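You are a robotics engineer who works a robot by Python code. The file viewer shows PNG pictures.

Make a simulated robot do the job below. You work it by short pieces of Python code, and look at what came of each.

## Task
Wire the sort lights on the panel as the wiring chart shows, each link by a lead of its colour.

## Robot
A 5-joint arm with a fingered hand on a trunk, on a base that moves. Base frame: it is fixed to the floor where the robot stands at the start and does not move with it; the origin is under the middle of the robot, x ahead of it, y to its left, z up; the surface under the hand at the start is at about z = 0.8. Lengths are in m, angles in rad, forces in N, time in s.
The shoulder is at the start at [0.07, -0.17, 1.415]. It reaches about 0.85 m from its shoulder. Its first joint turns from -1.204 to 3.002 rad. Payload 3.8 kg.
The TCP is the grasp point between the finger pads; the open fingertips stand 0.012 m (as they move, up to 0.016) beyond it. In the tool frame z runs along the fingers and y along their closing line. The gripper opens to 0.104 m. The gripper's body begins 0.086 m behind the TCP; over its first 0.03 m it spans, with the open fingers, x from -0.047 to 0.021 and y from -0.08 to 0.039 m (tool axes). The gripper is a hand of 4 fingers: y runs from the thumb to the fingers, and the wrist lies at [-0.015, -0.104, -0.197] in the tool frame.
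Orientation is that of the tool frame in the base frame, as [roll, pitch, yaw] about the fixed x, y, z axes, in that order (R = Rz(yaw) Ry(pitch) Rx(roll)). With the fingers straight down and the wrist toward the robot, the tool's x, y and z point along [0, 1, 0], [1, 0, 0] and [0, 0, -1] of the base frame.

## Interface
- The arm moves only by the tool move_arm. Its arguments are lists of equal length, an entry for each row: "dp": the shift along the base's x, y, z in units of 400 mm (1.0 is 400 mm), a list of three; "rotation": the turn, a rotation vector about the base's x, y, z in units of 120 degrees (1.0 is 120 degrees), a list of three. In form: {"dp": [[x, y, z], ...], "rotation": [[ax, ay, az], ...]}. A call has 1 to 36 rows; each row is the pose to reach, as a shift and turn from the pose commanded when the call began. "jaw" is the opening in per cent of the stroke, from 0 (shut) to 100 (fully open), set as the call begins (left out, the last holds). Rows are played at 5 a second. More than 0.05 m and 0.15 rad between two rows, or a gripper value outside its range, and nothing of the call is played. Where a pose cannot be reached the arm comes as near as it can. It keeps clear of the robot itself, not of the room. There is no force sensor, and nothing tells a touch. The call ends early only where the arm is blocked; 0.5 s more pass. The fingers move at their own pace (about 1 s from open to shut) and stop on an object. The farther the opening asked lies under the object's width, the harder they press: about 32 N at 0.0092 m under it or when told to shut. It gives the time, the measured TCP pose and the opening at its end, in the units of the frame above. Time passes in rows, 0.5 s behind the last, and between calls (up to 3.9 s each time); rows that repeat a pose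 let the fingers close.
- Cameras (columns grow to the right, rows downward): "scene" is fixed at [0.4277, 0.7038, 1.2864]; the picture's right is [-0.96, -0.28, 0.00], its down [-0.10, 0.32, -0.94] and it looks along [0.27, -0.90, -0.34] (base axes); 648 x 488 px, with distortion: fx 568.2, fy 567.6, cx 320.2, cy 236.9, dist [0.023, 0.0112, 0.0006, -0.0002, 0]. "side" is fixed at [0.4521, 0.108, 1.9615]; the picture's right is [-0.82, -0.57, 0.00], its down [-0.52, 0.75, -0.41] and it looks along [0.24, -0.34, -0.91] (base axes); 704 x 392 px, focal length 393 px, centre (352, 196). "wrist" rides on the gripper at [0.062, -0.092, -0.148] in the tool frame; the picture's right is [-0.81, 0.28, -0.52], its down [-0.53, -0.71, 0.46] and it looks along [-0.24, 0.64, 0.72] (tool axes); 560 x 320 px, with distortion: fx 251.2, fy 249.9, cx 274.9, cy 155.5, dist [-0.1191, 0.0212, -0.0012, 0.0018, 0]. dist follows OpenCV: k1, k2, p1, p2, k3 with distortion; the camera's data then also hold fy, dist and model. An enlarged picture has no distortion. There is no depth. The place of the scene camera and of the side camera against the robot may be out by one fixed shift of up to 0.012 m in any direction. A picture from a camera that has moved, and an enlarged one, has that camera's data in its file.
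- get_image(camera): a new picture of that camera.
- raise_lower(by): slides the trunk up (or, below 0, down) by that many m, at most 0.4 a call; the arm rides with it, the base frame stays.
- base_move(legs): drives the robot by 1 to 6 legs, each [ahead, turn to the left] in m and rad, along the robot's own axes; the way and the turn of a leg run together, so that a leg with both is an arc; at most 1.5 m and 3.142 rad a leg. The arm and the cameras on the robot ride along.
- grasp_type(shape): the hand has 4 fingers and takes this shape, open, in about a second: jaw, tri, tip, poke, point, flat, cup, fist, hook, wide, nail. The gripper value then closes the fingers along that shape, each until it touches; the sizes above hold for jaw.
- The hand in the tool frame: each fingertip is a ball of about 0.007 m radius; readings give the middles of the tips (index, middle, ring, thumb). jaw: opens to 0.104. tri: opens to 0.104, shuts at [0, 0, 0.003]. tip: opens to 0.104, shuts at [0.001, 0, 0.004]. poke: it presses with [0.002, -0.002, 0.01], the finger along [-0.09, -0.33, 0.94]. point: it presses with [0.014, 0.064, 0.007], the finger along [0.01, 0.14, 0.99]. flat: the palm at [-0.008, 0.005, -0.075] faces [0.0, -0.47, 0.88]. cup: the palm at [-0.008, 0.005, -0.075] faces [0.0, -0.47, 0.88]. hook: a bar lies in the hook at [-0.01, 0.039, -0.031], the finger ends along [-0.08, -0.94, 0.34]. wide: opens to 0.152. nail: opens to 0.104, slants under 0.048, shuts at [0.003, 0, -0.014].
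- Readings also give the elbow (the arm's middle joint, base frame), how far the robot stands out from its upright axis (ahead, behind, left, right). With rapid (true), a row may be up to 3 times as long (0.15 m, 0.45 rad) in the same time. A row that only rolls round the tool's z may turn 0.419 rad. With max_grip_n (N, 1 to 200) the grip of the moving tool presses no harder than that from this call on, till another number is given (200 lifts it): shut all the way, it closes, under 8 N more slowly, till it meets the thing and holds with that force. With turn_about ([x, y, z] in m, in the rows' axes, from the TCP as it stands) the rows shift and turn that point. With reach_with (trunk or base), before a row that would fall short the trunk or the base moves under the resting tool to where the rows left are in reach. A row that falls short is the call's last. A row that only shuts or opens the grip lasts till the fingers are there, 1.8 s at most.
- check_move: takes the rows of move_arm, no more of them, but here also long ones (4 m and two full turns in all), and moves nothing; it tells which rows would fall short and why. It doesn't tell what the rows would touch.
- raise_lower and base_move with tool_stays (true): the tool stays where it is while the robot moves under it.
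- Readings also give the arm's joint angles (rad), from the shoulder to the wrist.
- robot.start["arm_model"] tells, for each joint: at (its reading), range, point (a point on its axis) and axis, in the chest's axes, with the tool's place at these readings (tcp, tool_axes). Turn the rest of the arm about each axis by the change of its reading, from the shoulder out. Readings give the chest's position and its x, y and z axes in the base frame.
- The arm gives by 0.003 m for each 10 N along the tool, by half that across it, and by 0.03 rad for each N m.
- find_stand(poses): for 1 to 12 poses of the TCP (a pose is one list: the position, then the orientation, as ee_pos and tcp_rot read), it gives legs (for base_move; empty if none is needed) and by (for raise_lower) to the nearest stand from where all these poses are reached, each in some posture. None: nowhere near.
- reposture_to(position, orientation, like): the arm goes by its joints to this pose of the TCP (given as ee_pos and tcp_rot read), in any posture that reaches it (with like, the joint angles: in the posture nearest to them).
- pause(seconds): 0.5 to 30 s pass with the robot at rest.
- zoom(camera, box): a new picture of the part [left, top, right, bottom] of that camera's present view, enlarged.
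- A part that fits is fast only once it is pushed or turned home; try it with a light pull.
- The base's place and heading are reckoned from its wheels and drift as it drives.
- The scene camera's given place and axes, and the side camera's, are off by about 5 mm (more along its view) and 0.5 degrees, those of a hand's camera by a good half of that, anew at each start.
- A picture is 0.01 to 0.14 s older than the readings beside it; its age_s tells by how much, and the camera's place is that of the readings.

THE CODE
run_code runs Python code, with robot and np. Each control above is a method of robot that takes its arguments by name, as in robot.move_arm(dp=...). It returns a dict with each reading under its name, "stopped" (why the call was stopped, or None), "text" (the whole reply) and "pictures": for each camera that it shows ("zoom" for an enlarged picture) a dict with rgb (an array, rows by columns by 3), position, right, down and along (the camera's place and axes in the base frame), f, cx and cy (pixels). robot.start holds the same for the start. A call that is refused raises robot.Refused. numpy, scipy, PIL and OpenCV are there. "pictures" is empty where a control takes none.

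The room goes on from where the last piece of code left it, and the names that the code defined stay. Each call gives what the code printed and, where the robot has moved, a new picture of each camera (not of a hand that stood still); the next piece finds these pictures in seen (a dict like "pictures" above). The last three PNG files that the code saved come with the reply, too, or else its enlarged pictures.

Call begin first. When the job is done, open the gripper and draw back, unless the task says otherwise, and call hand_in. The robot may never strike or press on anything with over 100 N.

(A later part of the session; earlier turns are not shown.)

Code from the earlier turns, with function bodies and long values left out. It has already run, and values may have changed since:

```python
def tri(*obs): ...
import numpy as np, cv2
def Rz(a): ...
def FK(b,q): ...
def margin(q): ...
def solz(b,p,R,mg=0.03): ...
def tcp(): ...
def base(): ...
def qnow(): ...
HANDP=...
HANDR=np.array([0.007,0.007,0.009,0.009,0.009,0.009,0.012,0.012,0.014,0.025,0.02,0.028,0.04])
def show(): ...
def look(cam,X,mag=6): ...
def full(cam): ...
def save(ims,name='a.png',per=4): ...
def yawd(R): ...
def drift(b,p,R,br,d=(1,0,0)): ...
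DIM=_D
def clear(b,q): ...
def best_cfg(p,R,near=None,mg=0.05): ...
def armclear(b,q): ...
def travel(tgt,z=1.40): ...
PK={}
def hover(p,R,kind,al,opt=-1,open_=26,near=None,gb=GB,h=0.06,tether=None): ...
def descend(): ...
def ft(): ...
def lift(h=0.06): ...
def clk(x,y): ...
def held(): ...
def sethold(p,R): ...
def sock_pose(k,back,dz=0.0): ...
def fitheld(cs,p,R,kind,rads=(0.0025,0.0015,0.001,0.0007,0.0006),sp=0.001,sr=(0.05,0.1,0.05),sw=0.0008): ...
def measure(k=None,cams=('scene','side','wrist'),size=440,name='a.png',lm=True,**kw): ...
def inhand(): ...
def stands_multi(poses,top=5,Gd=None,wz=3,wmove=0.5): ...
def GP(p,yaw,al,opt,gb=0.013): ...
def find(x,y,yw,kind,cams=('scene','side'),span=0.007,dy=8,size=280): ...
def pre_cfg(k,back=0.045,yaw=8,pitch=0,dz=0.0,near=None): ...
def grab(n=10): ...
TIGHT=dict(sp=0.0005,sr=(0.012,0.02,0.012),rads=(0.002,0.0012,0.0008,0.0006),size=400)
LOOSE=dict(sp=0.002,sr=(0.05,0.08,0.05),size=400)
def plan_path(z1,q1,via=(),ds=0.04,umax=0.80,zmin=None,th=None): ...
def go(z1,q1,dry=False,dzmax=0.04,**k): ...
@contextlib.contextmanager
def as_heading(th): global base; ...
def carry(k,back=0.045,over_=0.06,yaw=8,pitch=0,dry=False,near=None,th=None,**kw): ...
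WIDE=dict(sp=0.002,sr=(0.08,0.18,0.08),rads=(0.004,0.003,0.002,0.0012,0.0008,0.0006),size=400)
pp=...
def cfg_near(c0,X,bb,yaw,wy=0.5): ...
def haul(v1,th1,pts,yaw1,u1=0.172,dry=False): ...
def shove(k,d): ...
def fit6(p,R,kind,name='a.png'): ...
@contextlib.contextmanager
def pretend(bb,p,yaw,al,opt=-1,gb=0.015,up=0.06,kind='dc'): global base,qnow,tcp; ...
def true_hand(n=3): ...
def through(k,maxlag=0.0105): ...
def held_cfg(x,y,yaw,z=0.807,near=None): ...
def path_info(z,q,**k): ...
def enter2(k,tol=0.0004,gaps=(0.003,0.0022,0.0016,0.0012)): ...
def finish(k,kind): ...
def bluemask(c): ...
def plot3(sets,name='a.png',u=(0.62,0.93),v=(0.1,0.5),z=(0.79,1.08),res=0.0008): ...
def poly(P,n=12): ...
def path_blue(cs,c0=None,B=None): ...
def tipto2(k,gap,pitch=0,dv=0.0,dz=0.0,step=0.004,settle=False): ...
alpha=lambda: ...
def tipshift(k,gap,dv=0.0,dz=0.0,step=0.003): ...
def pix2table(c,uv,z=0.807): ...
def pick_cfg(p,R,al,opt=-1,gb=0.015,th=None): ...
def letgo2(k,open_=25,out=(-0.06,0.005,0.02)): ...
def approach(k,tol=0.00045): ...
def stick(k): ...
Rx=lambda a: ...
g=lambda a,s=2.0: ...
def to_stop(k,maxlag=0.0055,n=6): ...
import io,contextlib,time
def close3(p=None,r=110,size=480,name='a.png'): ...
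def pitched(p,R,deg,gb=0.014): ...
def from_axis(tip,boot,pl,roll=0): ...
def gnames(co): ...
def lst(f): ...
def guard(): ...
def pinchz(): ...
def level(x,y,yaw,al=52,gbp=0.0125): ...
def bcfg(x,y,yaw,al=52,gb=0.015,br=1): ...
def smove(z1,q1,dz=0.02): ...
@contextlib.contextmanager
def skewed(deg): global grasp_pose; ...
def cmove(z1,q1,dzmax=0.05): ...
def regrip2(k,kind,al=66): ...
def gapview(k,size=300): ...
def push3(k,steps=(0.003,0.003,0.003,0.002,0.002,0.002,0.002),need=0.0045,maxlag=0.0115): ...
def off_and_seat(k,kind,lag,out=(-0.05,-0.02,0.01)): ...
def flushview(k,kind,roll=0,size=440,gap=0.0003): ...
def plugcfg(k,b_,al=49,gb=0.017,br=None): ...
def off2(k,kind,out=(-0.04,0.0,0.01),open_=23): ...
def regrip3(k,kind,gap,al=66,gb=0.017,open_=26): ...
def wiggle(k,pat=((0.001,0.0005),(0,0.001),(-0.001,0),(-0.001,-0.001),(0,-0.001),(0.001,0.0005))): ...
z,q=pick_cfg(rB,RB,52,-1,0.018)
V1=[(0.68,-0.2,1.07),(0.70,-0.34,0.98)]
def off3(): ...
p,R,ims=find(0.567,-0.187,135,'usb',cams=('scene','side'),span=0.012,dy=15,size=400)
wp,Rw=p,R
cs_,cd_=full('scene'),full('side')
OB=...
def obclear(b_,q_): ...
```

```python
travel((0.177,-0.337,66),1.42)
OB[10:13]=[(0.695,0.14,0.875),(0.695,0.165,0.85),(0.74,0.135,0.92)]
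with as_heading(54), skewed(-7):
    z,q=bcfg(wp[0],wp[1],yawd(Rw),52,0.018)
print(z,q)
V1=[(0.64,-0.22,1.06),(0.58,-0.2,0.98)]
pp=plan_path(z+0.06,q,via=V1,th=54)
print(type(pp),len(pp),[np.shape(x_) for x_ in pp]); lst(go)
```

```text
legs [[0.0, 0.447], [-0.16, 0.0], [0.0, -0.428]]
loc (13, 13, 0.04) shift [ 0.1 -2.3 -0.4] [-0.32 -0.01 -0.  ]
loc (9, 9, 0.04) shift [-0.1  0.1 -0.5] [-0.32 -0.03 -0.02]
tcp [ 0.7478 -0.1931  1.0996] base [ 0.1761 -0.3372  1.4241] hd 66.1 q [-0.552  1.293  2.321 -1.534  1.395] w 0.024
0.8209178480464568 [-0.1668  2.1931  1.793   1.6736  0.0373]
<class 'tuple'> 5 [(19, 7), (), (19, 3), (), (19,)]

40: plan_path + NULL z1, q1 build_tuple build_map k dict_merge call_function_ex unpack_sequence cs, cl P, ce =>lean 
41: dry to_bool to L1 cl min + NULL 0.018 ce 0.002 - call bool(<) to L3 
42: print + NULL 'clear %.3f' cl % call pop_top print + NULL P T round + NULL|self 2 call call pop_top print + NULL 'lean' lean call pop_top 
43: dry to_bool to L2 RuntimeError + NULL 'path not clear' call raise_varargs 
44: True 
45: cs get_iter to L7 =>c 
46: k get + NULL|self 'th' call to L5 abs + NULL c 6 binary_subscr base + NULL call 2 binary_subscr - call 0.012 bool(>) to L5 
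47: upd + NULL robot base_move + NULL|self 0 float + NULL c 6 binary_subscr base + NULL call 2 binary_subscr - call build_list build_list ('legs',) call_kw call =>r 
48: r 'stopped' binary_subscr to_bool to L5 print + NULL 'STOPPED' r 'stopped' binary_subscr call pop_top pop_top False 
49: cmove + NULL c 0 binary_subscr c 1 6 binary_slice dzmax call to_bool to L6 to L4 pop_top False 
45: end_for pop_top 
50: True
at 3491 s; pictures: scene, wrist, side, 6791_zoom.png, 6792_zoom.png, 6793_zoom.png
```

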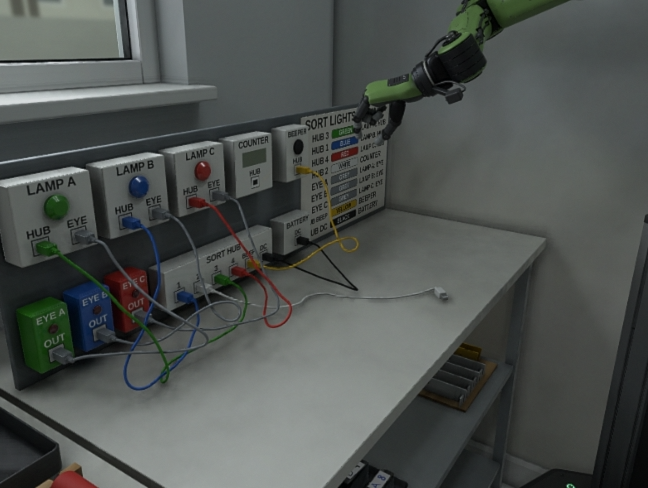

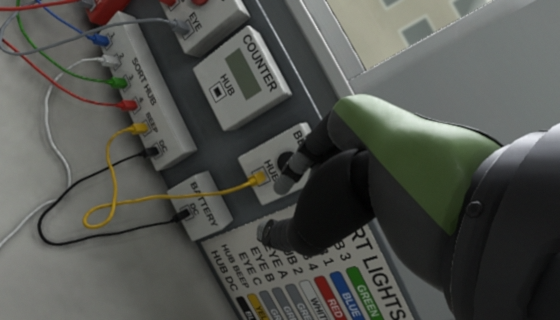

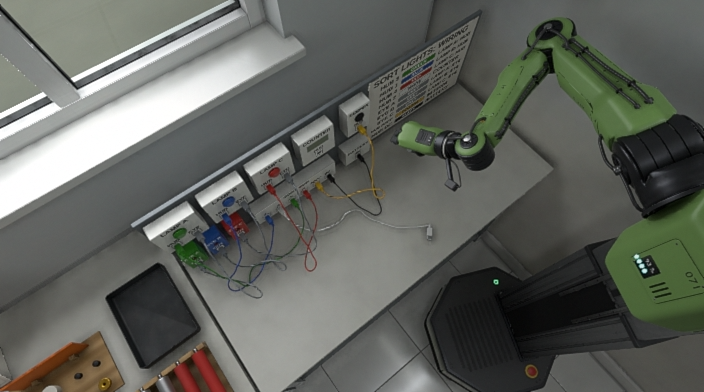

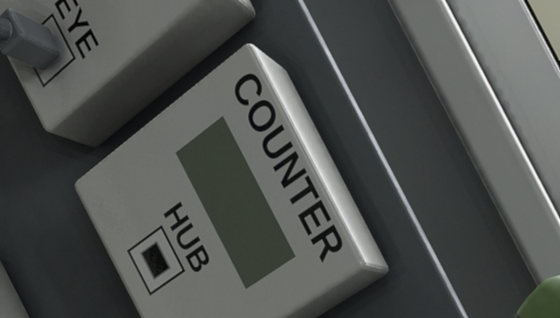

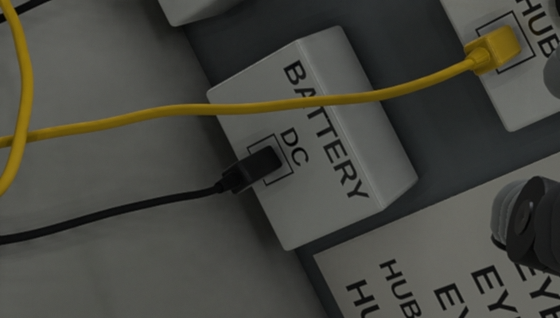

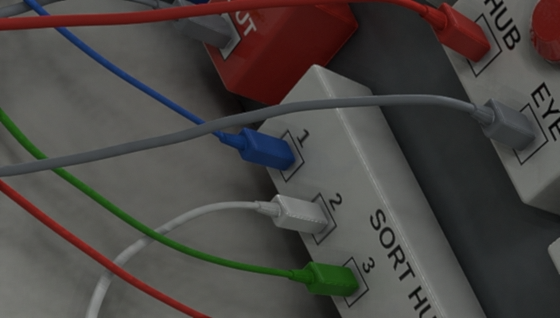

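```python
def pathob(z_,q_,**k):
    cs7,cl,P_,ce,lean=plan_path(z_,q_,**k); b_=base()
    ob=[obclear(np.array([b_[0],b_[1],c_[6] if k.get('th') is not None else b_[2],c_[0]]),c_[1:6]) for c_ in cs7]
    print('clear %.3f'%cl,'ob',np.round(ob,2)); print(P_.T.round(2)); print('lean',lean); print('z',cs7[:,0].round(2)); print('margin',np.round([margin(c_[1:6]) for c_ in cs7],2))
with skewed(-7):
    z,q=pick_cfg(wp,Rw,52,-1,0.018,th=54)
print(z,q)
pathob(z+0.06,q,via=V1,th=54)
```

```text
1.0972237701658516 [-0.9847  2.2413  1.753   1.2028 -0.6104]
clear 0.062 ob [0.13 0.14 0.15 0.17 0.19 0.19 0.18 0.17 0.17 0.16 0.15 0.12 0.08 0.05]
[[ 0.73  0.7   0.68  0.66  0.64  0.63  0.61  0.6   0.59  0.58  0.58  0.58  0.58  0.58]
 [-0.2  -0.2  -0.21 -0.21 -0.22 -0.22 -0.21 -0.21 -0.2  -0.2  -0.2  -0.2  -0.2  -0.2 ]
 [ 1.09  1.08  1.08  1.07  1.06  1.04  1.02  1.    0.99  0.97  0.94  0.92  0.9   0.87]]
lean [29, 31, 32, 32, 30, 27, 24, 23, 26, 32, 38, 44, 48, 52]
Traceback (most recent call last):
  File "code377", line 8, in <module>
    pathob(z+0.06,q,via=V1,th=54)
    ~~~~~~^^^^^^^^^^^^^^^^^^^^^^^
  File "code377", line 4, in pathob
    print('clear %.3f'%cl,'ob',np.round(ob,2)); print(P_.T.round(2)); print('lean',lean); print('z',cs7[:,0].round(2)); print('margin',np.round([margin(c_[1:6]) for c_ in cs7],2))
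                                                                                                    ~~~^^^^^
TypeError: list indices must be integers or slices, not tuple
at 3491 s; pictures: none, as the robot has not moved
```

```python
def pathob(z_,q_,**k):
    cs7,cl,P_,ce,lean=plan_path(z_,q_,**k); b_=base(); cs7=np.array(cs7)
    ob=[obclear(np.array([b_[0],b_[1],c_[6] if k.get('th') is not None else b_[2],c_[0]]),c_[1:6]) for c_ in cs7]
    print('clear %.3f'%cl,'ob',np.round(ob,2)); print(P_.T.round(2)); print('lean',lean); print('z',cs7[:,0].round(2)); print('margin',np.round([margin(c_[1:6]) for c_ in cs7],2))
assert go(z+0.06,q,via=V1,th=54); show()
with skewed(-7):
    ims=hover(wp,Rw,'usb',52,open_=26,near=q,gb=0.018,h=0.05)
save(ims,'a.png',3); show()
```

```text
tcp [ 0.5809 -0.203   0.8753] base [ 0.1754 -0.339   1.1571] hd 54.0 q [-0.977  2.243  1.752  1.215 -0.604] w 0.024
pick cfg 1.094 [-0.9743  2.2426  1.7537  1.2084 -0.602 ] [0.021 0.201 0.126 0.088]
off [-1.2903  0.4281  0.7522] [0.74] (array([-0.5,  0.7,  0.4]), array([-0.06,  0.21, -0.2 ]))
tcp [ 0.581  -0.2017  0.8341] base [ 0.1746 -0.338   1.1161] hd 54.0 q [-0.974  2.239  1.756  1.206 -0.599] w 0.0255
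at 3537 s; pictures: scene, wrist, side, a.png
```

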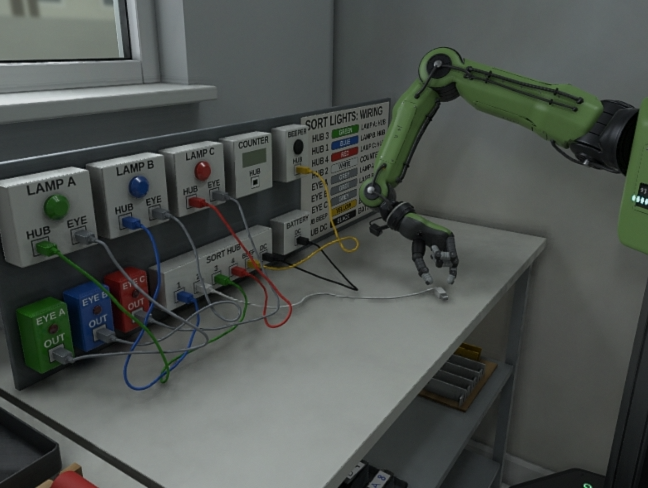

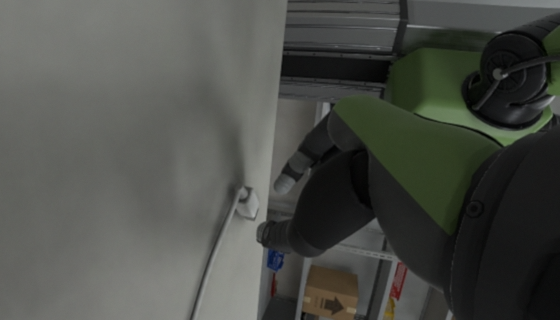

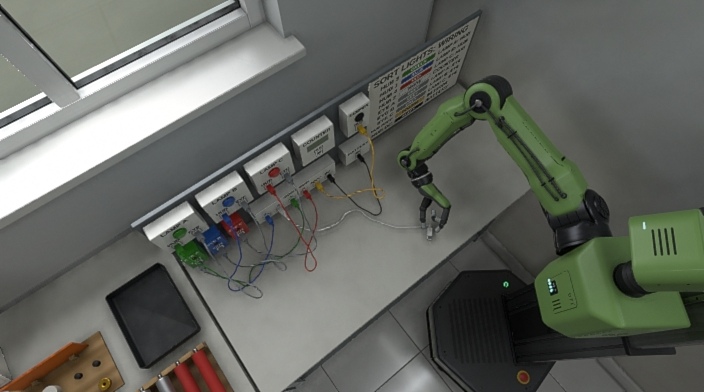

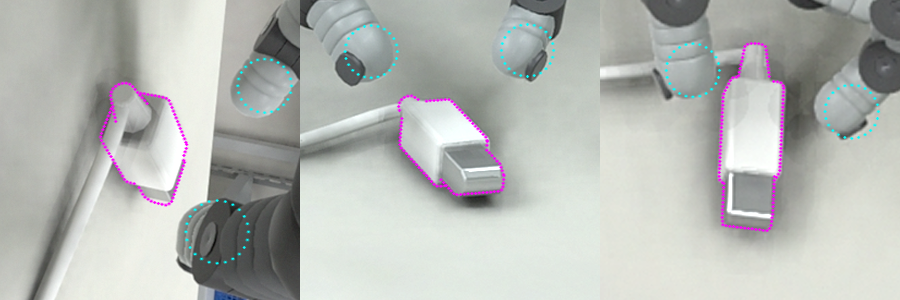

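```python
guard()
print(PK)
print(tcp(), base(), qnow())
for f in (descend, grab, lift, measure, carry, pre_cfg):
    try: lst(f)
    except Exception as e: print(f, e)
```

```text
{'p': array([ 0.5673, -0.1879,  0.807 ]), 'R': array([[-0.7085, -0.7057,  0.    ],
       [ 0.7057, -0.7085,  0.    ],
       [ 0.    ,  0.    ,  1.    ]]), 'kind': 'usb', 'gp': array([ 0.5815, -0.2024,  0.8117]), 'gR': array([[ 0.38  , -0.7868, -0.4864],
       [-0.4844, -0.6173,  0.62  ],
       [-0.788 ,  0.    , -0.6157]]), 'al': 52, 'opt': -1, 'z': 1.0935914344196591, 'q': array([-0.9743,  2.2426,  1.7537,  1.2084, -0.602 ]), 'off': array([-0.0013,  0.0004,  0.0008])}
(array([ 0.581 , -0.2017,  0.8341]), array([[ 0.3755, -0.7889, -0.4864],
       [-0.4865, -0.6145,  0.6211],
       [-0.7889,  0.0034, -0.6145]])) [ 0.1746 -0.338   0.9428  1.1161] [-0.974  2.239  1.756  1.206 -0.599]

24: PK 'gp' binary_subscr PK 'gR' binary_subscr PK 'off' binary_subscr off, gR =>gp 
25: gp tcp + NULL call 0 binary_subscr off + - =>e rvec + NULL gR tcp + NULL call 1 binary_subscr T @ call =>w nudge + NULL e 0 binary_subscr e 1 binary_subscr 0 build_list w call pop_top 
26: trunk + NULL e 2 binary_subscr 0.005 + call pop_top gp tcp + NULL call 0 binary_subscr off + - =>e 
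27: np hypot + NULL|self e 0 binary_subscr e 1 binary_subscr call 0.001 bool(>) to L1 nudge + NULL e 0 binary_subscr e 1 binary_subscr 0 build_list call pop_top 
28: gp tcp + NULL call 0 binary_subscr off + - =>e trunk + NULL e 2 binary_subscr call pop_top gp tcp + NULL call 0 binary_subscr off + - =>e 
29: abs + NULL e 2 binary_subscr call 0.0008 bool(>) to L2 trunk + NULL e 2 binary_subscr call pop_top 
30: print + NULL 'down' perr + NULL gp, off - gR call call pop_top None

16: tcp + NULL call unpack_sequence p0, R0 HD update + NULL|self R0 T PK 'p' binary_subscr p0 - PK 'off' binary_subscr - @ R0 T PK 'R' binary_subscr @ PK 'kind' binary_subscr PK 'al' binary_subscr PK 'off' binary_subscr copy + NULL|self call np zeros + NULL|self 3 call ('P', 'R', 'kind', 'al', 'off', 'w') call_kw pop_top 
17: jaw + NULL 0 5 6 ('max_grip_n',) call_kw pop_top jaw + NULL 0 3 n ('max_grip_n',) call_kw pop_top print + NULL ft + NULL call call pop_top None

10: base + NULL call =>b min + NULL h 1.484 b 3 binary_subscr - call =>dz 
11: dz 0.002 bool(>) to L1 trunk + NULL dz call pop_top 
12: h, dz - 0.004 bool(>) to L2 nudge + NULL 0 0 h max + NULL dz 0 call - build_list 0.01 ('step',) call_kw pop_top None None

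53: lm to_bool to L1 true_hand + NULL call to L2 None =>t 0.0008 =>sw 
54: t to L5 
55: print + NULL 'landmarks' t 2 binary_subscr 'off' np round + NULL|self t 0 binary_subscr 1000.0 * 1 call np round + NULL|self np degrees + NULL|self t 1 binary_subscr call 2 call call pop_top HD update + NULL|self t 0 binary_subscr t 1 binary_subscr ('off', 'w') call_kw pop_top t 2 binary_subscr 0 binary_subscr 4 bool(>=) to L3 0.00025 to L4 0.0005 =>sw 
56: hand + NULL call unpack_sequence ph, Rh held + NULL call unpack_sequence pe, Re views + NULL ph, Rh pe, Re cams call =>cs 
57: k to L14 pe 0 binary_subscr DIM HD 'kind' binary_subscr binary_subscr 'pl' binary_subscr + UF 0.001 - bool(>) to L14 
58: cs get_iter to L13 =>c 
59: proj + NULL c np array + NULL|self UF 0.0005 + UF 0.02 + build_tuple get_iter x a b swap build_list swap get_iter to L12 =>x (-0.007, 0.007) get_iter get_iter to L11 =>a (-0.005, 0.005) get_iter get_iter to L10 =>b x, pe 1 binary_subscr a + pe 2 binary_subscr b + build_list list_append to L9 end_for pop_top to L8 end_for pop_top to L7 end_for pop_top swap =>b =>a =>x call call =>Q 
60: cv2 fillConvexPoly + NULL|self c 'mask' binary_subscr cv2 convexHull + NULL|self Q astype + NULL|self np int32 call call 0 call pop_top to L6 
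58: end_for pop_top 
61: fitheld + NULL cs, pe Re HD 'kind' binary_subscr build_tuple 'sw' sw build_map kw dict_merge call_function_ex unpack_sequence =>p =>R =>cs =>q =>wo HD 'off' binary_subscr wo + HD 'off' store_subscr 
62: print + NULL 'moved in hand' np round + NULL|self p pe - wo - 1000.0 * 1 call np round + NULL|self np degrees + NULL|self rvec + NULL R Re T @ call call 1 call q 'wrist off' np round + NULL|self wo 1000.0 * 1 call call pop_top 
63: sethold + NULL p R call pop_top cs HD 'cs' store_subscr 
64: k to_bool to L15 report + NULL k call pop_top 
65: panels + NULL cs p R HD 'kind' binary_subscr size, name k to_bool to L16 SP k binary_subscr build_list ('size', 'name', 'marks') call_kw return_value () ('size', 'name', 'marks') call_kw return_value 
None: swap pop_top 
59: swap =>b =>a =>x reraise

61: as_heading + NULL th call before_with pop_top pre_cfg + NULL k, back yaw, pitch near ('near',) call_kw unpack_sequence z, q None None None call pop_top 
62: print + NULL 'pre' round + NULL z 3 call q call pop_top min + NULL over_ 1.484 z - call =>o 
63: go + NULL z, o + q build_tuple dry, th ('dry', 'th') build_const_key_map kw dict_merge call_function_ex =>ok 
64: ok to_bool to L4 dry to_bool to L4 
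65: th to L3 
66: loc + NULL 0.008 3 call to_bool to L2 np zeros + NULL|self 3 call HD 'off' store_subscr 
67: pre_cfg + NULL k, back yaw, pitch q ('near',) call_kw unpack_sequence z, q 
68: cmove + NULL z, q 0.02 call =>ok 
69: ok return_value 
61: push_exc_info with_except_start to_bool to L5 reraise pop_top pop_except pop_top pop_top to L1 
None: copy pop_except reraise

3: sock_pose + NULL k 0.008 call unpack_sequence p, R best_cfg + NULL p, R near call unpack_sequence z, q np r_ base + NULL call None 3 binary_slice z build_tuple binary_subscr =>b HD 'P' binary_subscr =>pt 
4: Rz + NULL np radians + NULL|self yaw call call Ry + NULL np radians + NULL|self pitch unary_negative call call @ R @ =>Rn SP k binary_subscr back unary_negative 0 dz build_list + HD 'off' binary_subscr - =>X 
5: nop 
6: best_cfg + NULL X, Rn pt @ - Rn, q call unpack_sequence z2, q2 
7: abs + NULL z2, z - call 0.09 bool(<) to L1 np abs + NULL|self q2, q - call max + NULL|self call 0.5 bool(<) to L1 z2, q2 build_tuple return_value 
9: z solve5 + NULL b, q X, Rn pt call 0 binary_subscr build_tuple return_value 
None: push_exc_info 
8: RuntimeError check_exc_match to L2 pop_top pop_except to L1 reraise 
None: copy pop_except reraise
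at 3537 s; pictures: none, as the robot has not moved
```

```python
PK['off']=np.array([-0.0002,0.0005,0.0005])
PK['gp']=PK['gp']-np.array([0,0,0.0005])
descend()
try: lst(close3)
except Exception as e: print(e)
```

```text
down (array([ 0.3, -0.8, -0.2]), array([-0.04, -0.  ,  0.32]))

2: p to L1 held + NULL call 0 binary_subscr =>p 
3: build_list =>ims 
4: ('scene', 'side') get_iter to L3 =>cam 
5: look + NULL cam, p 6 call c, c 'rgb' binary_subscr shape None 2 binary_slice unpack_sequence h, w 
6: proj + NULL c, p call =>uv int + NULL uv 0 binary_subscr call int + NULL uv 1 binary_subscr call y, x 
7: ims append + NULL|self np array + NULL|self Image fromarray + NULL|self g + NULL c 'rgb' binary_subscr max + NULL 0 y, r - call y, r + build_slice max + NULL 0 x, r - call x, r + build_slice build_tuple binary_subscr call call resize + NULL|self size, size build_tuple Image LANCZOS call call call pop_top to L2 
4: end_for pop_top 
8: ims append + NULL|self wplug + NULL size call call pop_top 
9: save + NULL ims, name 3 call pop_top None
at 3539 s; pictures: scene, wrist, side
```

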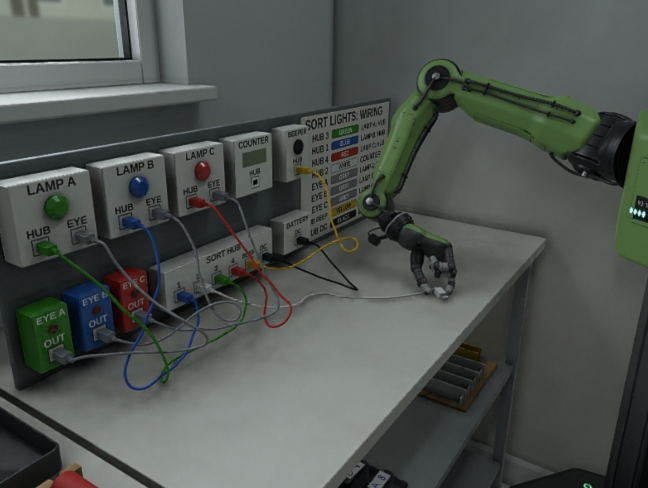

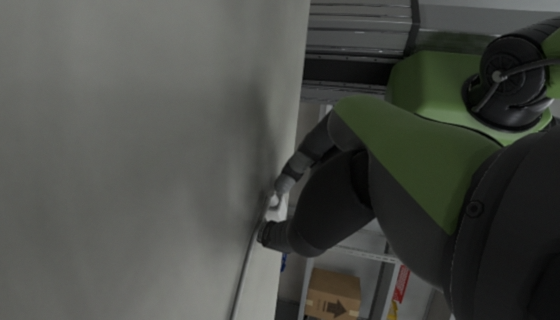

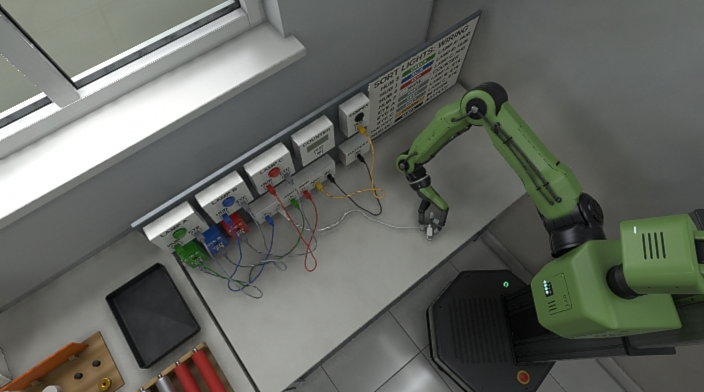

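```python
close3(wp)
```

```text
at 3539 s; pictures: a.png
```

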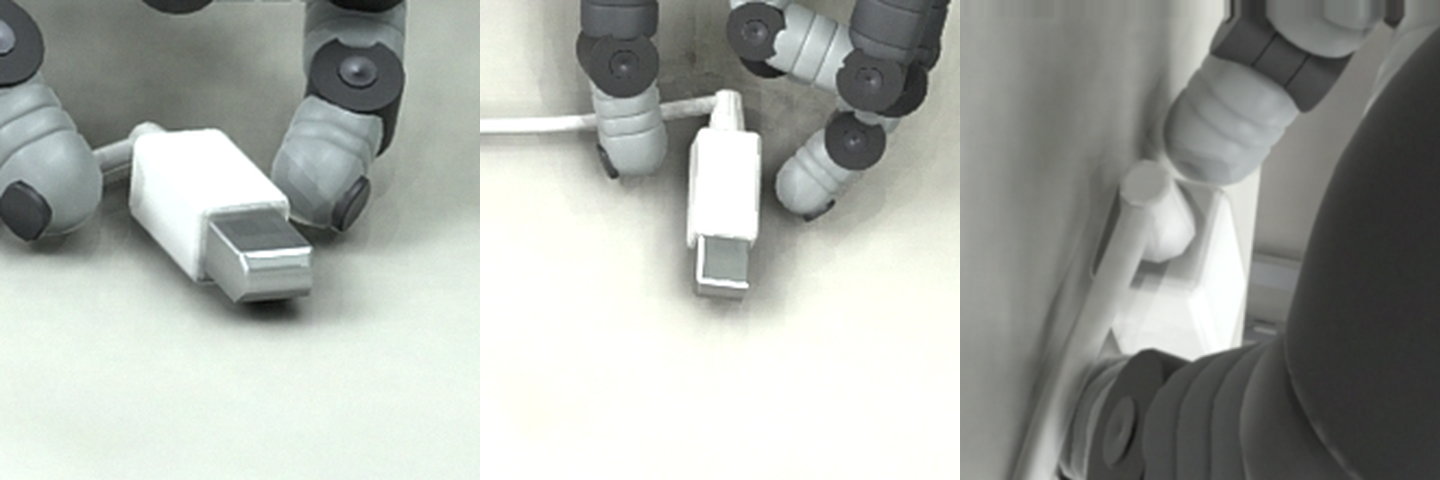

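```python
grab(12)
lift(0.05)
measure(None,**WIDE)
print(inhand(), alpha() if callable(alpha) else None)
```

```text
w 6.8 index [ 1.2 13.4  3.7] thumb [ -0.3 -10.8   3.1]
moved in hand [2.1 0.5 1.7] [ 6.2 -5.  -5.5] ['35/42(pin 15)', '42/89(pin 20)', '26/57(pin 0)'] wrist off [ 0.6  0.6 -0.2]
P [-10.6  -0.1  17.2]  yaw 1.3 nose-up 1.3 roll -7.9 52.19894874673247
at 3543 s; pictures: scene, wrist, side, a.png
```

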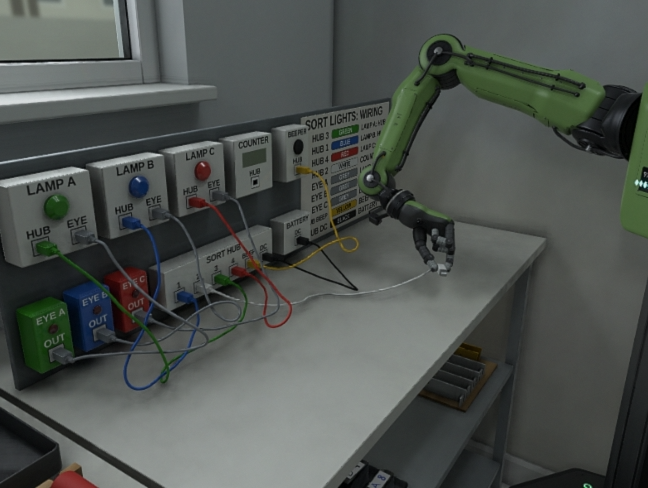

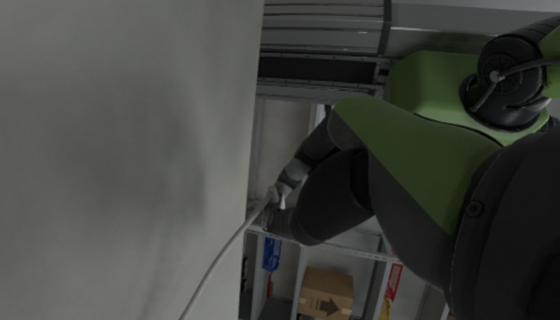

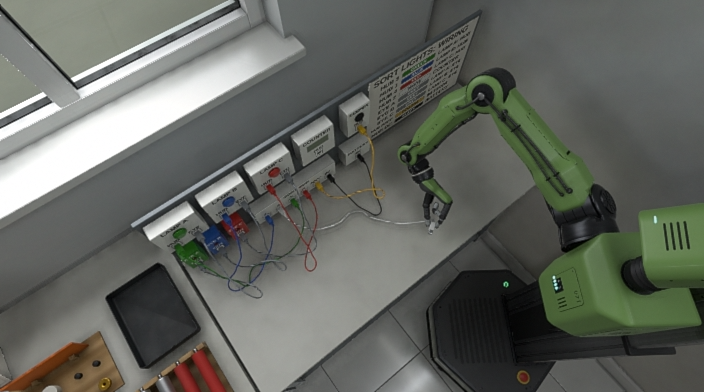

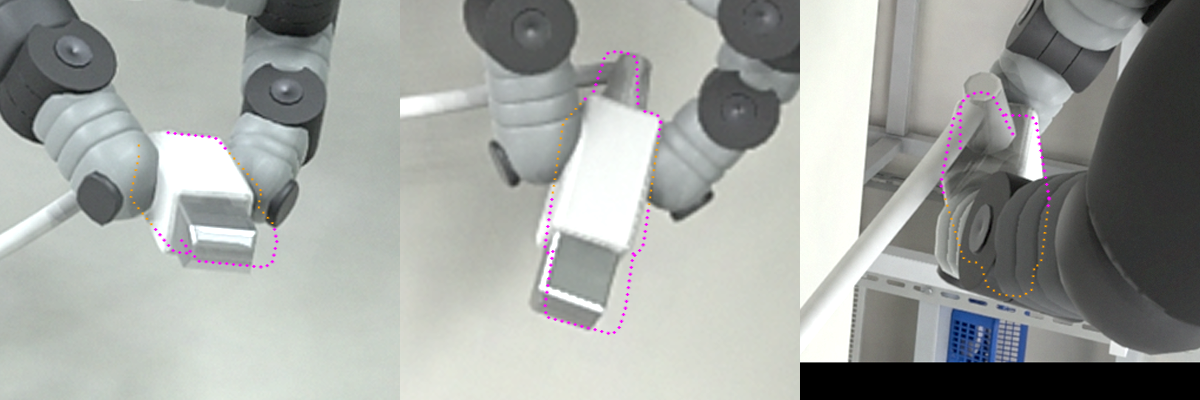

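```python
lst(from_axis); lst(clk); lst(tri); lst(sethold); lst(fitheld)
print(WIDE, LOOSE, TIGHT, DIM['usb'])
```

```text
2: tip, boot - d, d np linalg norm + NULL|self d call / =>d 
3: Rz + NULL np arctan2 + NULL|self d 1 binary_subscr d 0 binary_subscr call call Ry + NULL np arcsin + NULL|self d 2 binary_subscr call unary_negative call @ Rx + NULL np radians + NULL|self roll call call @ =>R 
4: tip, pl d * - R build_tuple return_value

42: PAN int + NULL x PAN 0 binary_subscr 2 binary_subscr // call binary_subscr unpack_sequence c, A size, c np array + NULL|self x, size % y build_list call A None None build_slice 2 build_tuple binary_subscr - A (0, 0) binary_subscr / build_tuple return_value
X 
23: np zeros + NULL|self (3, 3) call =>A np zeros + NULL|self 3 call =>b build_list =>rs 
24: obs get_iter to L2 unpack_sequence p, uv 
25: ray + NULL p, uv call unpack_sequence o, d np eye + NULL|self 3 call np outer + NULL|self d, d call - M, A M += A, b M, o @ += b, rs append + NULL|self o, M build_tuple call pop_top to L1 
24: end_for pop_top 
26: np linalg solve + NULL|self A, b call X 
27: X max + NULL X build_tuple <code object <genexpr> at 0x7f74111eaab0, file "code5", line 27> make_function closure rs get_iter call call build_tuple return_value

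29: hand + NULL call unpack_sequence p0, R0 HD update + NULL|self R0 T p, p0 - @ R0 T R @ ('P', 'R') call_kw pop_top None
p R kind sp sr sw axis R0 base_pos cc data get p0 rad wo 
33: np array + NULL|self p float call p p GB R None None build_slice 0 build_tuple binary_subscr * - R copy + NULL|self call swap p0 R0 np zeros + NULL|self 3 call wo list + NULL cs call cs, cs get_iter c swap build_list swap get_iter to L2 c, c 'position' binary_subscr copy + NULL|self call list_append to L1 end_for pop_top swap =>c base_pos 
34: base_pos build_tuple <code object cc at 0x7f74004408b0, file "<string>", line 34> make_function closure cc 
35: cs get_iter to L4 =>c feat + NULL c call pop_top to L3 end_for pop_top 
36: rads get_iter to L8 rad 
37: build_list data 
38: enumerate + NULL cs call get_iter to L7 unpack_sequence i, c 
39: cc c, i wo call =>c2 outline + NULL c2 p R kind call unpack_sequence O, pxm edges + NULL c2, O pxm rad call unpack_sequence off, w data append + NULL|self i, c O, pxm off, w np where + NULL|self O None None build_slice 0 build_tuple binary_subscr 1 == 1.4 1 call * opts3 + NULL O kind call build_tuple call pop_top to L6 
38: end_for pop_top 
40: R p wo build_tuple <code object get at 0x7f7400801c50, file "<string>", line 40> make_function closure get 
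41: R0 axis cc data get kind p0 rad sp sr sw build_tuple <code object f at 0x55ffe10ec1b0, file "<string>", line 41> make_function closure =>f 
47: least_squares + NULL f np zeros + NULL|self 9 call 0.001 15 ('x_scale', 'max_nfev') call_kw =>o get o x call unpack_sequence p R wo to L5 
36: end_for pop_top 
48: enumerate + NULL cs call get_iter i c swap build_list swap get_iter to L10 unpack_sequence i, c cc c, i wo call list_append to L9 end_for pop_top =>out =>i =>c build_list =>q 
49: out get_iter to L12 =>c 
50: outline + NULL c p R kind call unpack_sequence O, pxm edges + NULL c, O pxm 0.001 call unpack_sequence off, w np abs + NULL|self off, pxm / call 0.0003 < w 0 > & =>g q append + NULL|self '%d/%d(pin %d)' g sum + NULL|self call w 0 > sum + NULL|self call g O None None build_slice 0 build_tuple binary_subscr 1 == & sum + NULL|self call build_tuple % call pop_top to L11 
49: end_for pop_top 
51: p R out q wo build_tuple return_value 
None: swap pop_top 
33: swap =>c reraise 
None: swap pop_top 
48: swap =>c =>i reraise
{'sp': 0.002, 'sr': (0.08, 0.18, 0.08), 'rads': (0.004, 0.003, 0.002, 0.0012, 0.0008, 0.0006), 'size': 400} {'sp': 0.0015, 'sr': (0.03, 0.04, 0.03), 'rads': (0.002, 0.0015, 0.001, 0.0007, 0.0006), 'size': 400} {'sp': 0.0005, 'sr': (0.012, 0.02, 0.012), 'rads': (0.002, 0.0012, 0.0008, 0.0006), 'size': 400} {'L': 0.0262, 'w': 0.0143, 'h': 0.0138, 'rr': 0.0015, 'pl': 0.0132, 'pw': 0.012, 'ph': 0.008, 'cl': 0.003, 'ch': 0.002, 'bl': 0.0114, 'b0': 0.0045, 'b1': 0.0028}
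at 3543 s; pictures: none, as the robot has not moved
```

```python
p_,R_=held()
print(p_, np.degrees(np.arctan2(R_[1,0],R_[0,0])))
c_=p_-0.018*R_[:,0]
Rn_=Rz(np.radians(-7))@R_
sethold(c_+0.018*Rn_[:,0],Rn_)
measure(None,**WIDE)
print(inhand(), alpha())
measure(None,**LOOSE)
print(inhand(), alpha())
```

```text
[ 0.5693 -0.1863  0.8577] 129.7131966871024
moved in hand [-0.9 -1.2 -0.3] [ 0.2  0.7 -0.1] ['46/57(pin 27)', '85/127(pin 42)', '65/82(pin 0)'] wrist off [0.8 1.  0.5]
P [-10.1  -0.8  17. ]  yaw -5.8 nose-up 1.8 roll -7.4 52.19894874673247
moved in hand [-0.5  0.1 -0.2] [-0.2  0.2  0.1] ['48/55(pin 28)', '86/124(pin 42)', '67/84(pin 0)'] wrist off [ 0.5 -0.1  0.1]
P [-10.2  -0.5  17.4]  yaw -5.7 nose-up 1.8 roll -7.1 52.19894874673247
at 3543 s; pictures: a.png
```

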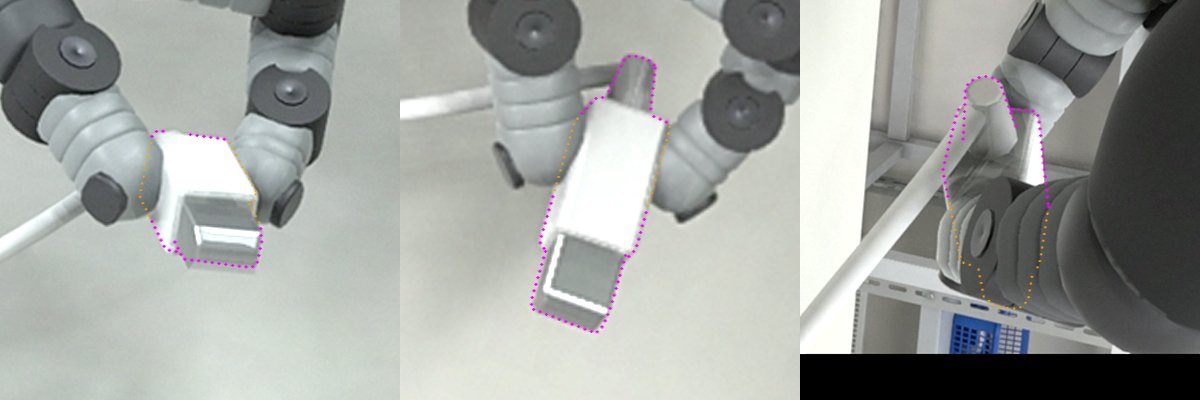

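```python
lst(best_cfg); lst(plugcfg); lst(pathob); lst(go); lst(sock_pose)
for thd in (54,58,62,64,66,70,74):
    try:
        with as_heading(np.radians(thd)):
            z,q=pre_cfg('CNT',0.045,4,2,near=np.array([-0.8,2.1,1.8,-0.5,1.3]))
            p,R=sock_pose('CNT',0.0)
            z0,q0=best_cfg(p,R,q)
        print(thd, round(z,3), np.round(q,2), round(z0,3), np.round(q0,2))
    except Exception as e: print(thd,'x',e)
```

```text
p R near b 
10: base + NULL call None 3 binary_slice b solz + NULL b p R mg call get_iter x swap build_list swap get_iter to L5 x, x 3 binary_subscr 2 binary_subscr 0.88 bool(>) to L2 to L1 x 0 binary_subscr 0.93 bool(>) to L3 to L1 clear + NULL np r_ b x 0 binary_subscr build_tuple binary_subscr x 1 binary_subscr call -0.001 bool(>) to L4 to L1 x list_append to L1 end_for pop_top =>s =>x 
11: s to_bool to L6 RuntimeError + NULL 'no solution' call raise_varargs 
12: near to L7 min + NULL s R b p build_tuple <code object <lambda> at 0x7f74008031b0, file "<string>", line 12> make_function closure ('key',) call_kw None 2 binary_slice return_value 
13: min + NULL s near build_tuple <code object <lambda> at 0x7f74008033f0, file "<string>", line 13> make_function closure ('key',) call_kw None 2 binary_slice return_value 
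None: swap pop_top 
10: swap =>x reraise

3: grasp_pose + NULL SP k binary_subscr np array + NULL|self build_list (0.006, 0, 0) list_extend call - 0 np radians + NULL|self al call -1 gb 0.0 call unpack_sequence gp_, gR_ 
4: solz + NULL b_, gp_ gR_ 0.04 call get_iter s_ swap build_list swap get_iter to L4 s_, s_ 0 binary_subscr 0.95 bool(>) to L2 to L1 br to L3 s_ 2 binary_subscr br bool(==) to L3 to L1 round + NULL s_ 0 binary_subscr 3 call s_ 1 binary_subscr round + NULL|self 2 call 'd%.1f' drift + NULL np r_ b_, s_ 0 binary_subscr build_tuple binary_subscr gp_, gR_ s_ 2 binary_subscr call % build_tuple list_append to L1 end_for pop_top swap =>s_ return_value 
None: swap pop_top 
4: swap =>s_ reraise

2: plan_path + NULL z_, q_ build_tuple build_map k dict_merge call_function_ex unpack_sequence cs7, cl P_, ce =>lean base + NULL call =>b_ np array + NULL|self cs7 call =>cs7 
3: cs7 get_iter c_ swap build_list swap get_iter to L4 =>c_ obclear + NULL np array + NULL|self b_ 0 binary_subscr b_ 1 binary_subscr k get + NULL|self 'th' call to L2 c_ 6 binary_subscr to L3 b_ 2 binary_subscr c_ 0 binary_subscr build_list call c_ 1 6 binary_slice call list_append to L1 end_for pop_top =>ob =>c_ 
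4: print + NULL 'clear %.3f' cl % 'ob' np round + NULL|self ob 2 call call pop_top print + NULL P_ T round + NULL|self 2 call call pop_top print + NULL 'lean' lean call pop_top print + NULL 'z' cs7 None None build_slice 0 build_tuple binary_subscr round + NULL|self 2 call call pop_top print + NULL 'margin' np round + NULL|self cs7 get_iter c_ swap build_list swap get_iter to L6 =>c_ margin + NULL c_ 1 6 binary_slice call list_append to L5 end_for pop_top swap =>c_ 2 call call pop_top None 
None: swap pop_top 
3: swap =>c_ reraise 
None: swap pop_top 
4: swap =>c_ reraise

40: plan_path + NULL z1, q1 build_tuple build_map k dict_merge call_function_ex unpack_sequence cs, cl P, ce =>lean 
41: dry to_bool to L1 cl min + NULL 0.018 ce 0.002 - call bool(<) to L3 
42: print + NULL 'clear %.3f' cl % call pop_top print + NULL P T round + NULL|self 2 call call pop_top print + NULL 'lean' lean call pop_top 
43: dry to_bool to L2 RuntimeError + NULL 'path not clear' call raise_varargs 
44: True 
45: cs get_iter to L7 =>c 
46: k get + NULL|self 'th' call to L5 abs + NULL c 6 binary_subscr base + NULL call 2 binary_subscr - call 0.012 bool(>) to L5 
47: upd + NULL robot base_move + NULL|self 0 float + NULL c 6 binary_subscr base + NULL call 2 binary_subscr - call build_list build_list ('legs',) call_kw call =>r 
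48: r 'stopped' binary_subscr to_bool to L5 print + NULL 'STOPPED' r 'stopped' binary_subscr call pop_top pop_top False 
49: cmove + NULL c 0 binary_subscr c 1 6 binary_slice dzmax call to_bool to L6 to L4 pop_top False 
45: end_for pop_top 
50: True

31: HD 'R' binary_subscr T =>R SP k binary_subscr back unary_negative 0 dz build_list + R HD 'P' binary_subscr @ - HD 'off' binary_subscr - rv + NULL HD get + NULL|self 'w' np zeros + NULL|self 3 call call unary_negative call R @ build_tuple return_value
54 x no solution
58 x no solution
62 x no solution
64 x no solution
66 x no solution
70 x no solution
74 x no solution
at 3543 s; pictures: none, as the robot has not moved
```

```python
try: lst(as_heading)
except Exception as e: print(e, as_heading)
lst(solz); lst(drift)
p,R=sock_pose('CNT',0.008)
print(p,R)
b0=base()
for thd in range(30,125,5):
    b=np.array([b0[0],b0[1],np.radians(thd)])
    S=solz(b,p,R,0.03)
    print(thd,[(round(s[0],3),s[1].round(2).tolist(),s[2],np.round(s[3],2).tolist()) for s in S])
```

```text
copy_free_vars 
305: _GeneratorContextManager + NULL func args, kwds call return_value

42: build_list =>out 
43: (0, 1) get_iter extended_arg to L9 =>br 
44: IKv + NULL b 0 binary_subscr b 1 binary_subscr b 2 binary_subscr ZS p, R br call unpack_sequence q, res =>E 
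45: np where + NULL|self res None -1 binary_slice res 1 None binary_slice * 0 <= call 0 binary_subscr get_iter to L8 =>i 
46: ZS i binary_subscr ZS i 1 + binary_subscr res, i binary_subscr res, i 1 + binary_subscr build_tuple unpack_sequence lo, hi rl, rh 
47: abs + NULL rl, rh - call 0.6 bool(>) to L3 to L2 
48: range + NULL 3 call get_iter to L6 =>_ 
49: lo, hi lo - rl * rl, rh - 1e-15 + / + =>z IKv + NULL b 0 binary_subscr b 1 binary_subscr b 2 binary_subscr z, p R, br call unpack_sequence =>qq =>rr =>EE 
50: rr rl * 0 bool(>) to L5 z rr rl, lo to L4 
51: z rr rh, hi to L4 
48: end_for pop_top 
52: margin + NULL qq call mg bool(>) to L7 to L2 out append + NULL|self float + NULL z call qq br EE res, i 1 + binary_subscr res, i binary_subscr - 0.01 / build_tuple call pop_top to L2 
45: end_for pop_top extended_arg to L1 
43: end_for pop_top 
53: out return_value

6: (-1, 1) get_iter s swap build_list swap get_iter to L2 =>s IKv + NULL b 0 binary_subscr b 1 binary_subscr b 2 binary_subscr b 3 binary_subscr p, s 0.0075 * np array + NULL|self d call * + R, br call 1 binary_subscr list_append to L1 end_for pop_top =>r =>s abs + NULL np degrees + NULL|self r 1 binary_subscr r 0 binary_subscr - call call return_value 
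None: swap pop_top 
6: swap =>s reraise
[ 0.8774 -0.0372  1.019 ] [[-0.6369 -0.0998  0.7644]
 [ 0.0342  0.9869  0.1574]
 [-0.7702  0.1264 -0.6252]]
30 []
35 []
40 []
45 []
50 []
55 [(1.067, [-0.48, 2.46, 1.74, -0.23, 1.46], 1, [0.62, -0.38, 1.29])]
60 [(1.143, [-0.53, 2.21, 1.81, -0.39, 1.25], 1, [0.66, -0.39, 1.3])]
65 [(1.205, [-0.52, 1.93, 1.83, -0.47, 1.01], 1, [0.68, -0.4, 1.29])]
70 []
75 [(0.713, [2.18, 0.66, 0.82, -1.79, -1.41], 0, [0.61, -0.17, 0.89])]
80 [(0.728, [2.15, 0.75, 0.94, -1.85, -1.44], 0, [0.62, -0.15, 0.89])]
85 [(0.744, [2.13, 0.86, 1.03, -1.91, -1.48], 0, [0.62, -0.13, 0.89])]
90 [(0.761, [2.13, 0.96, 1.12, -1.95, -1.51], 0, [0.62, -0.12, 0.89])]
95 []
100 []
105 []
110 []
115 []
120 []
at 3543 s; pictures: none, as the robot has not moved
```

```python
lst(as_heading.__wrapped__); lst(plan_path); lst(clear)
for thd in np.arange(54,70,2):
    b=np.array([b0[0],b0[1],np.radians(thd)])
    S=solz(b,p,R,0.03)
    print(thd,[(round(s[0],3),s[1].round(2).tolist(),round(clear(np.r_[b,s[0]],s[1]),3), round(drift(np.r_[b,s[0]],p,R,s[2]),2)) for s in S])
```

```text
b 
51: return_generator pop_top 
55: base =>old 
56: th to L1 
57: old call b np radians + NULL|self th call b 2 store_subscr b build_tuple <code object <lambda> at 0x7f74004503f0, file "<string>", line 57> make_function closure =>base 
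58: None yield_value pop_top 
59: old =>base None 
None: push_exc_info 
59: old =>base reraise 
None: copy pop_except reraise INTRINSIC_STOPITERATION_ERROR reraise
B CL F Wt X b ref s t 
23: base + NULL call b th to L1 b 2 binary_subscr to L2 np radians + NULL|self th call =>th1 np r_ b 3 binary_subscr qnow + NULL call b 2 binary_subscr build_tuple binary_subscr =>c0 np r_ z1, q1 th1 build_tuple binary_subscr =>c1 b build_tuple <code object <lambda> at 0x7f7400440140, file "<string>", line 23> make_function closure B B build_tuple <code object <lambda> at 0x7f7400806d30, file "<string>", line 23> make_function closure F B build_tuple <code object <lambda> at 0x7f7400807e30, file "<string>", line 23> make_function closure CL 
24: F c0 call 0 binary_subscr =>p0 F c1 call 0 binary_subscr p1, via get_iter v swap build_list swap get_iter to L4 =>v np array + NULL|self v float call list_append to L3 end_for pop_top =>via =>v 
25: via to_bool to L8 np linalg norm + NULL|self p1, p0 - call 0.12 bool(>) to L8 
26: (0.25, 0.75) get_iter to L7 s 
27: p0, p1 p0 - s * + =>m min + NULL m 0 binary_subscr umax call m 0 store_subscr max + NULL m 2 binary_subscr zmin copy to_bool to L6 pop_top 0.87 call m 2 store_subscr via append + NULL|self m call pop_top to L5 
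26: end_for pop_top 
28: np array + NULL|self p0 build_list via + p1 build_list + call =>P np r_ 0 np cumsum + NULL|self np linalg norm + NULL|self np diff + NULL|self P 0 ('axis',) call_kw 1 ('axis',) call_kw 1e-06 + call build_tuple binary_subscr L, th1 b 2 binary_subscr - =>dth 
29: int + NULL max + NULL 2 np ceil + NULL|self L -1 binary_subscr ds / call np ceil + NULL|self np abs + NULL|self c1, c0 - call 1 6 binary_slice max + NULL|self call 0.2 / call np ceil + NULL|self abs + NULL c1 0 binary_subscr c0 0 binary_subscr - call 0.03 / call np ceil + NULL|self abs + NULL dth call 0.04 / call call call =>n build_list =>out np zeros + NULL|self 6 call =>d np array + NULL|self build_list (5, 1, 1, 1, 1.3, 1.3) list_extend call Wt 
30: range + NULL 1 n call get_iter extended_arg to L12 =>i 
31: i n / s np array + NULL|self range + NULL 3 call get_iter j swap build_list swap get_iter to L11 =>j np interp + NULL|self s L -1 binary_subscr * L, P None None build_slice j build_tuple binary_subscr call list_append to L10 end_for pop_top swap =>j call X c0, c1 c0 - s * + None 6 binary_slice ref b 2 binary_subscr dth min + NULL 1 i n 1 - / call * + t 
32: CL F Wt X ref s t build_tuple <code object f at 0x7f740051d470, file "<string>", line 32> make_function closure =>f 
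34: np r_ 0.93 LO 0.06 + build_tuple binary_subscr =>lo np r_ 1.483 HI 0.06 - build_tuple binary_subscr =>hi 
35: least_squares + NULL f np clip + NULL|self ref d + lo 0.0001 + hi 0.0001 - call lo hi build_tuple 20 ('bounds', 'max_nfev') call_kw x =>c c ref - =>d out append + NULL|self np r_ c t build_tuple binary_subscr call pop_top extended_arg to L9 
30: end_for pop_top 
36: out append + NULL|self c1 call pop_top c0 build_list out + =>cs 
37: min + NULL CL build_tuple <code object <genexpr> at 0x7f740100b6d0, file "<string>", line 37> make_function closure zip + NULL cs None -1 binary_slice cs 1 None binary_slice call get_iter call call =>cl 
38: out cl np array + NULL|self out get_iter c swap build_list swap get_iter to L14 =>c F c call 0 binary_subscr list_append to L13 end_for pop_top swap =>c call min + NULL CL c0 call CL c1 call call out get_iter c swap build_list swap get_iter to L16 =>c int + NULL np degrees + NULL|self np arccos + NULL|self F c call 1 binary_subscr (2, 2) binary_subscr unary_negative call call call list_append to L15 end_for pop_top swap =>c build_tuple return_value 
None: swap pop_top 
24: swap =>v reraise 
None: swap pop_top 
31: swap =>j reraise 
None: swap pop_top 
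38: swap =>c reraise 
None: swap pop_top 
38: swap =>c reraise

7: FK + NULL b, q call unpack_sequence p, R unpack_sequence S, E =>W np linspace + NULL|self 0 1 5 call None None build_slice None build_tuple binary_subscr =>s 
8: min + NULL envd + NULL p HANDP R T @ + call HANDR - min + NULL|self call envd + NULL S, s E, S - * + call 0.07 - min + NULL|self call envd + NULL E, s None 4 binary_slice W, E - * + call 0.058 - min + NULL|self call envd + NULL W call 0.057 - call return_value
54 [(1.046, [-0.47, 2.51, 1.71, -0.18, 1.5], np.float64(0.017), np.float64(0.94))]
56 [(1.085, [-0.5, 2.41, 1.76, -0.27, 1.42], np.float64(0.017), np.float64(0.98))]
58 [(1.116, [-0.52, 2.31, 1.79, -0.34, 1.34], np.float64(0.017), np.float64(1.0))]
60 [(1.143, [-0.53, 2.21, 1.81, -0.39, 1.25], np.float64(0.017), np.float64(1.02))]
62 [(1.168, [-0.53, 2.1, 1.82, -0.43, 1.16], np.float64(0.017), np.float64(1.06))]
64 [(1.193, [-0.53, 1.99, 1.83, -0.45, 1.07], np.float64(0.017), np.float64(1.13))]
66 [(1.218, [-0.51, 1.87, 1.82, -0.47, 0.96], np.float64(0.017), np.float64(1.35))]
68 [(1.245, [-0.49, 1.73, 1.81, -0.48, 0.84], np.float64(0.017), np.float64(2.22))]
at 3543 s; pictures: none, as the robot has not moved
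```

```python
with as_heading(62):
    zc,qc=pre_cfg('CNT',0.045,4,2,near=np.array([-0.53,2.1,1.82,-0.43,1.16]))
print(zc,qc, tcp()[0], qnow())
VIA=[(0.58,-0.19,0.98),(0.66,-0.08,1.04)]
pathob(zc+0.01,qc,via=VIA,th=62)
```

```text
1.1712233028315597 [-0.4647  2.0168  1.9616 -0.4993  1.016 ] [ 0.5813 -0.2032  0.8595] [-0.979  2.244  1.745  1.222 -0.606]
clear 0.052 ob [0.07 0.09 0.11 0.13 0.14 0.15 0.16 0.14 0.13 0.11 0.1  0.09]
[[ 0.58  0.58  0.58  0.6   0.62  0.64  0.66  0.69  0.73  0.77  0.8   0.84]
 [-0.2  -0.19 -0.19 -0.17 -0.14 -0.11 -0.08 -0.07 -0.06 -0.05 -0.05 -0.04]
 [ 0.9   0.94  0.97  0.99  1.01  1.02  1.04  1.04  1.04  1.03  1.03  1.03]]
lean [50, 47, 43, 39, 36, 35, 37, 38, 41, 45, 49, 53]
z [1.18 1.21 1.25 1.27 1.28 1.29 1.29 1.3  1.29 1.27 1.23 1.18]
margin [0.22 0.25 0.28 0.34 0.41 0.47 0.54 0.52 0.49 0.48 0.5  0.55]
at 3543 s; pictures: none, as the robot has not moved
```

```python
ok=carry('CNT',back=0.045,over_=0.01,yaw=4,pitch=2,th=62,via=VIA,near=qc)
print(ok, base(), qnow(), ft())
measure('CNT',**WIDE)
print(inhand(), alpha())
```

```text
pre 1.171 [-0.4647  2.0168  1.9616 -0.4993  1.016 ]
loc (14, 16, 0.06) shift [ 1.6 -0.1 -0.5] [-0.09 -0.18 -0.09]
True [ 0.1769 -0.3368  1.069   1.1609] [-0.469  2.08   1.948 -0.476  1.08 ] w 7.1 index [ 2.7 10.9  3.8] thumb [-0.3 -9.8  2.6]
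landmarks (7, 7, 0.04) off [-0.1  1.7  0.2] [-0.14  0.   -0.09]
moved in hand [-3.9  3.3  1.8] [ 0.8 -4.8  7.5] ['93/122(pin 31)', '44/62(pin 42)', '80/88(pin 0)'] wrist off [ 0.2 -0.2 -0.4]
tip-socket (u,v,z) mm [-34.9   7.    2.8] face [-47.8   4.4   1.3] yaw 11.3 nose-up 6.5 roll -0.1
P [-9.3  3.6 14. ]  yaw 2.3 nose-up 5.7 roll -7.0 52.97146452594196
at 3583 s; pictures: scene, wrist, side, a.png
```

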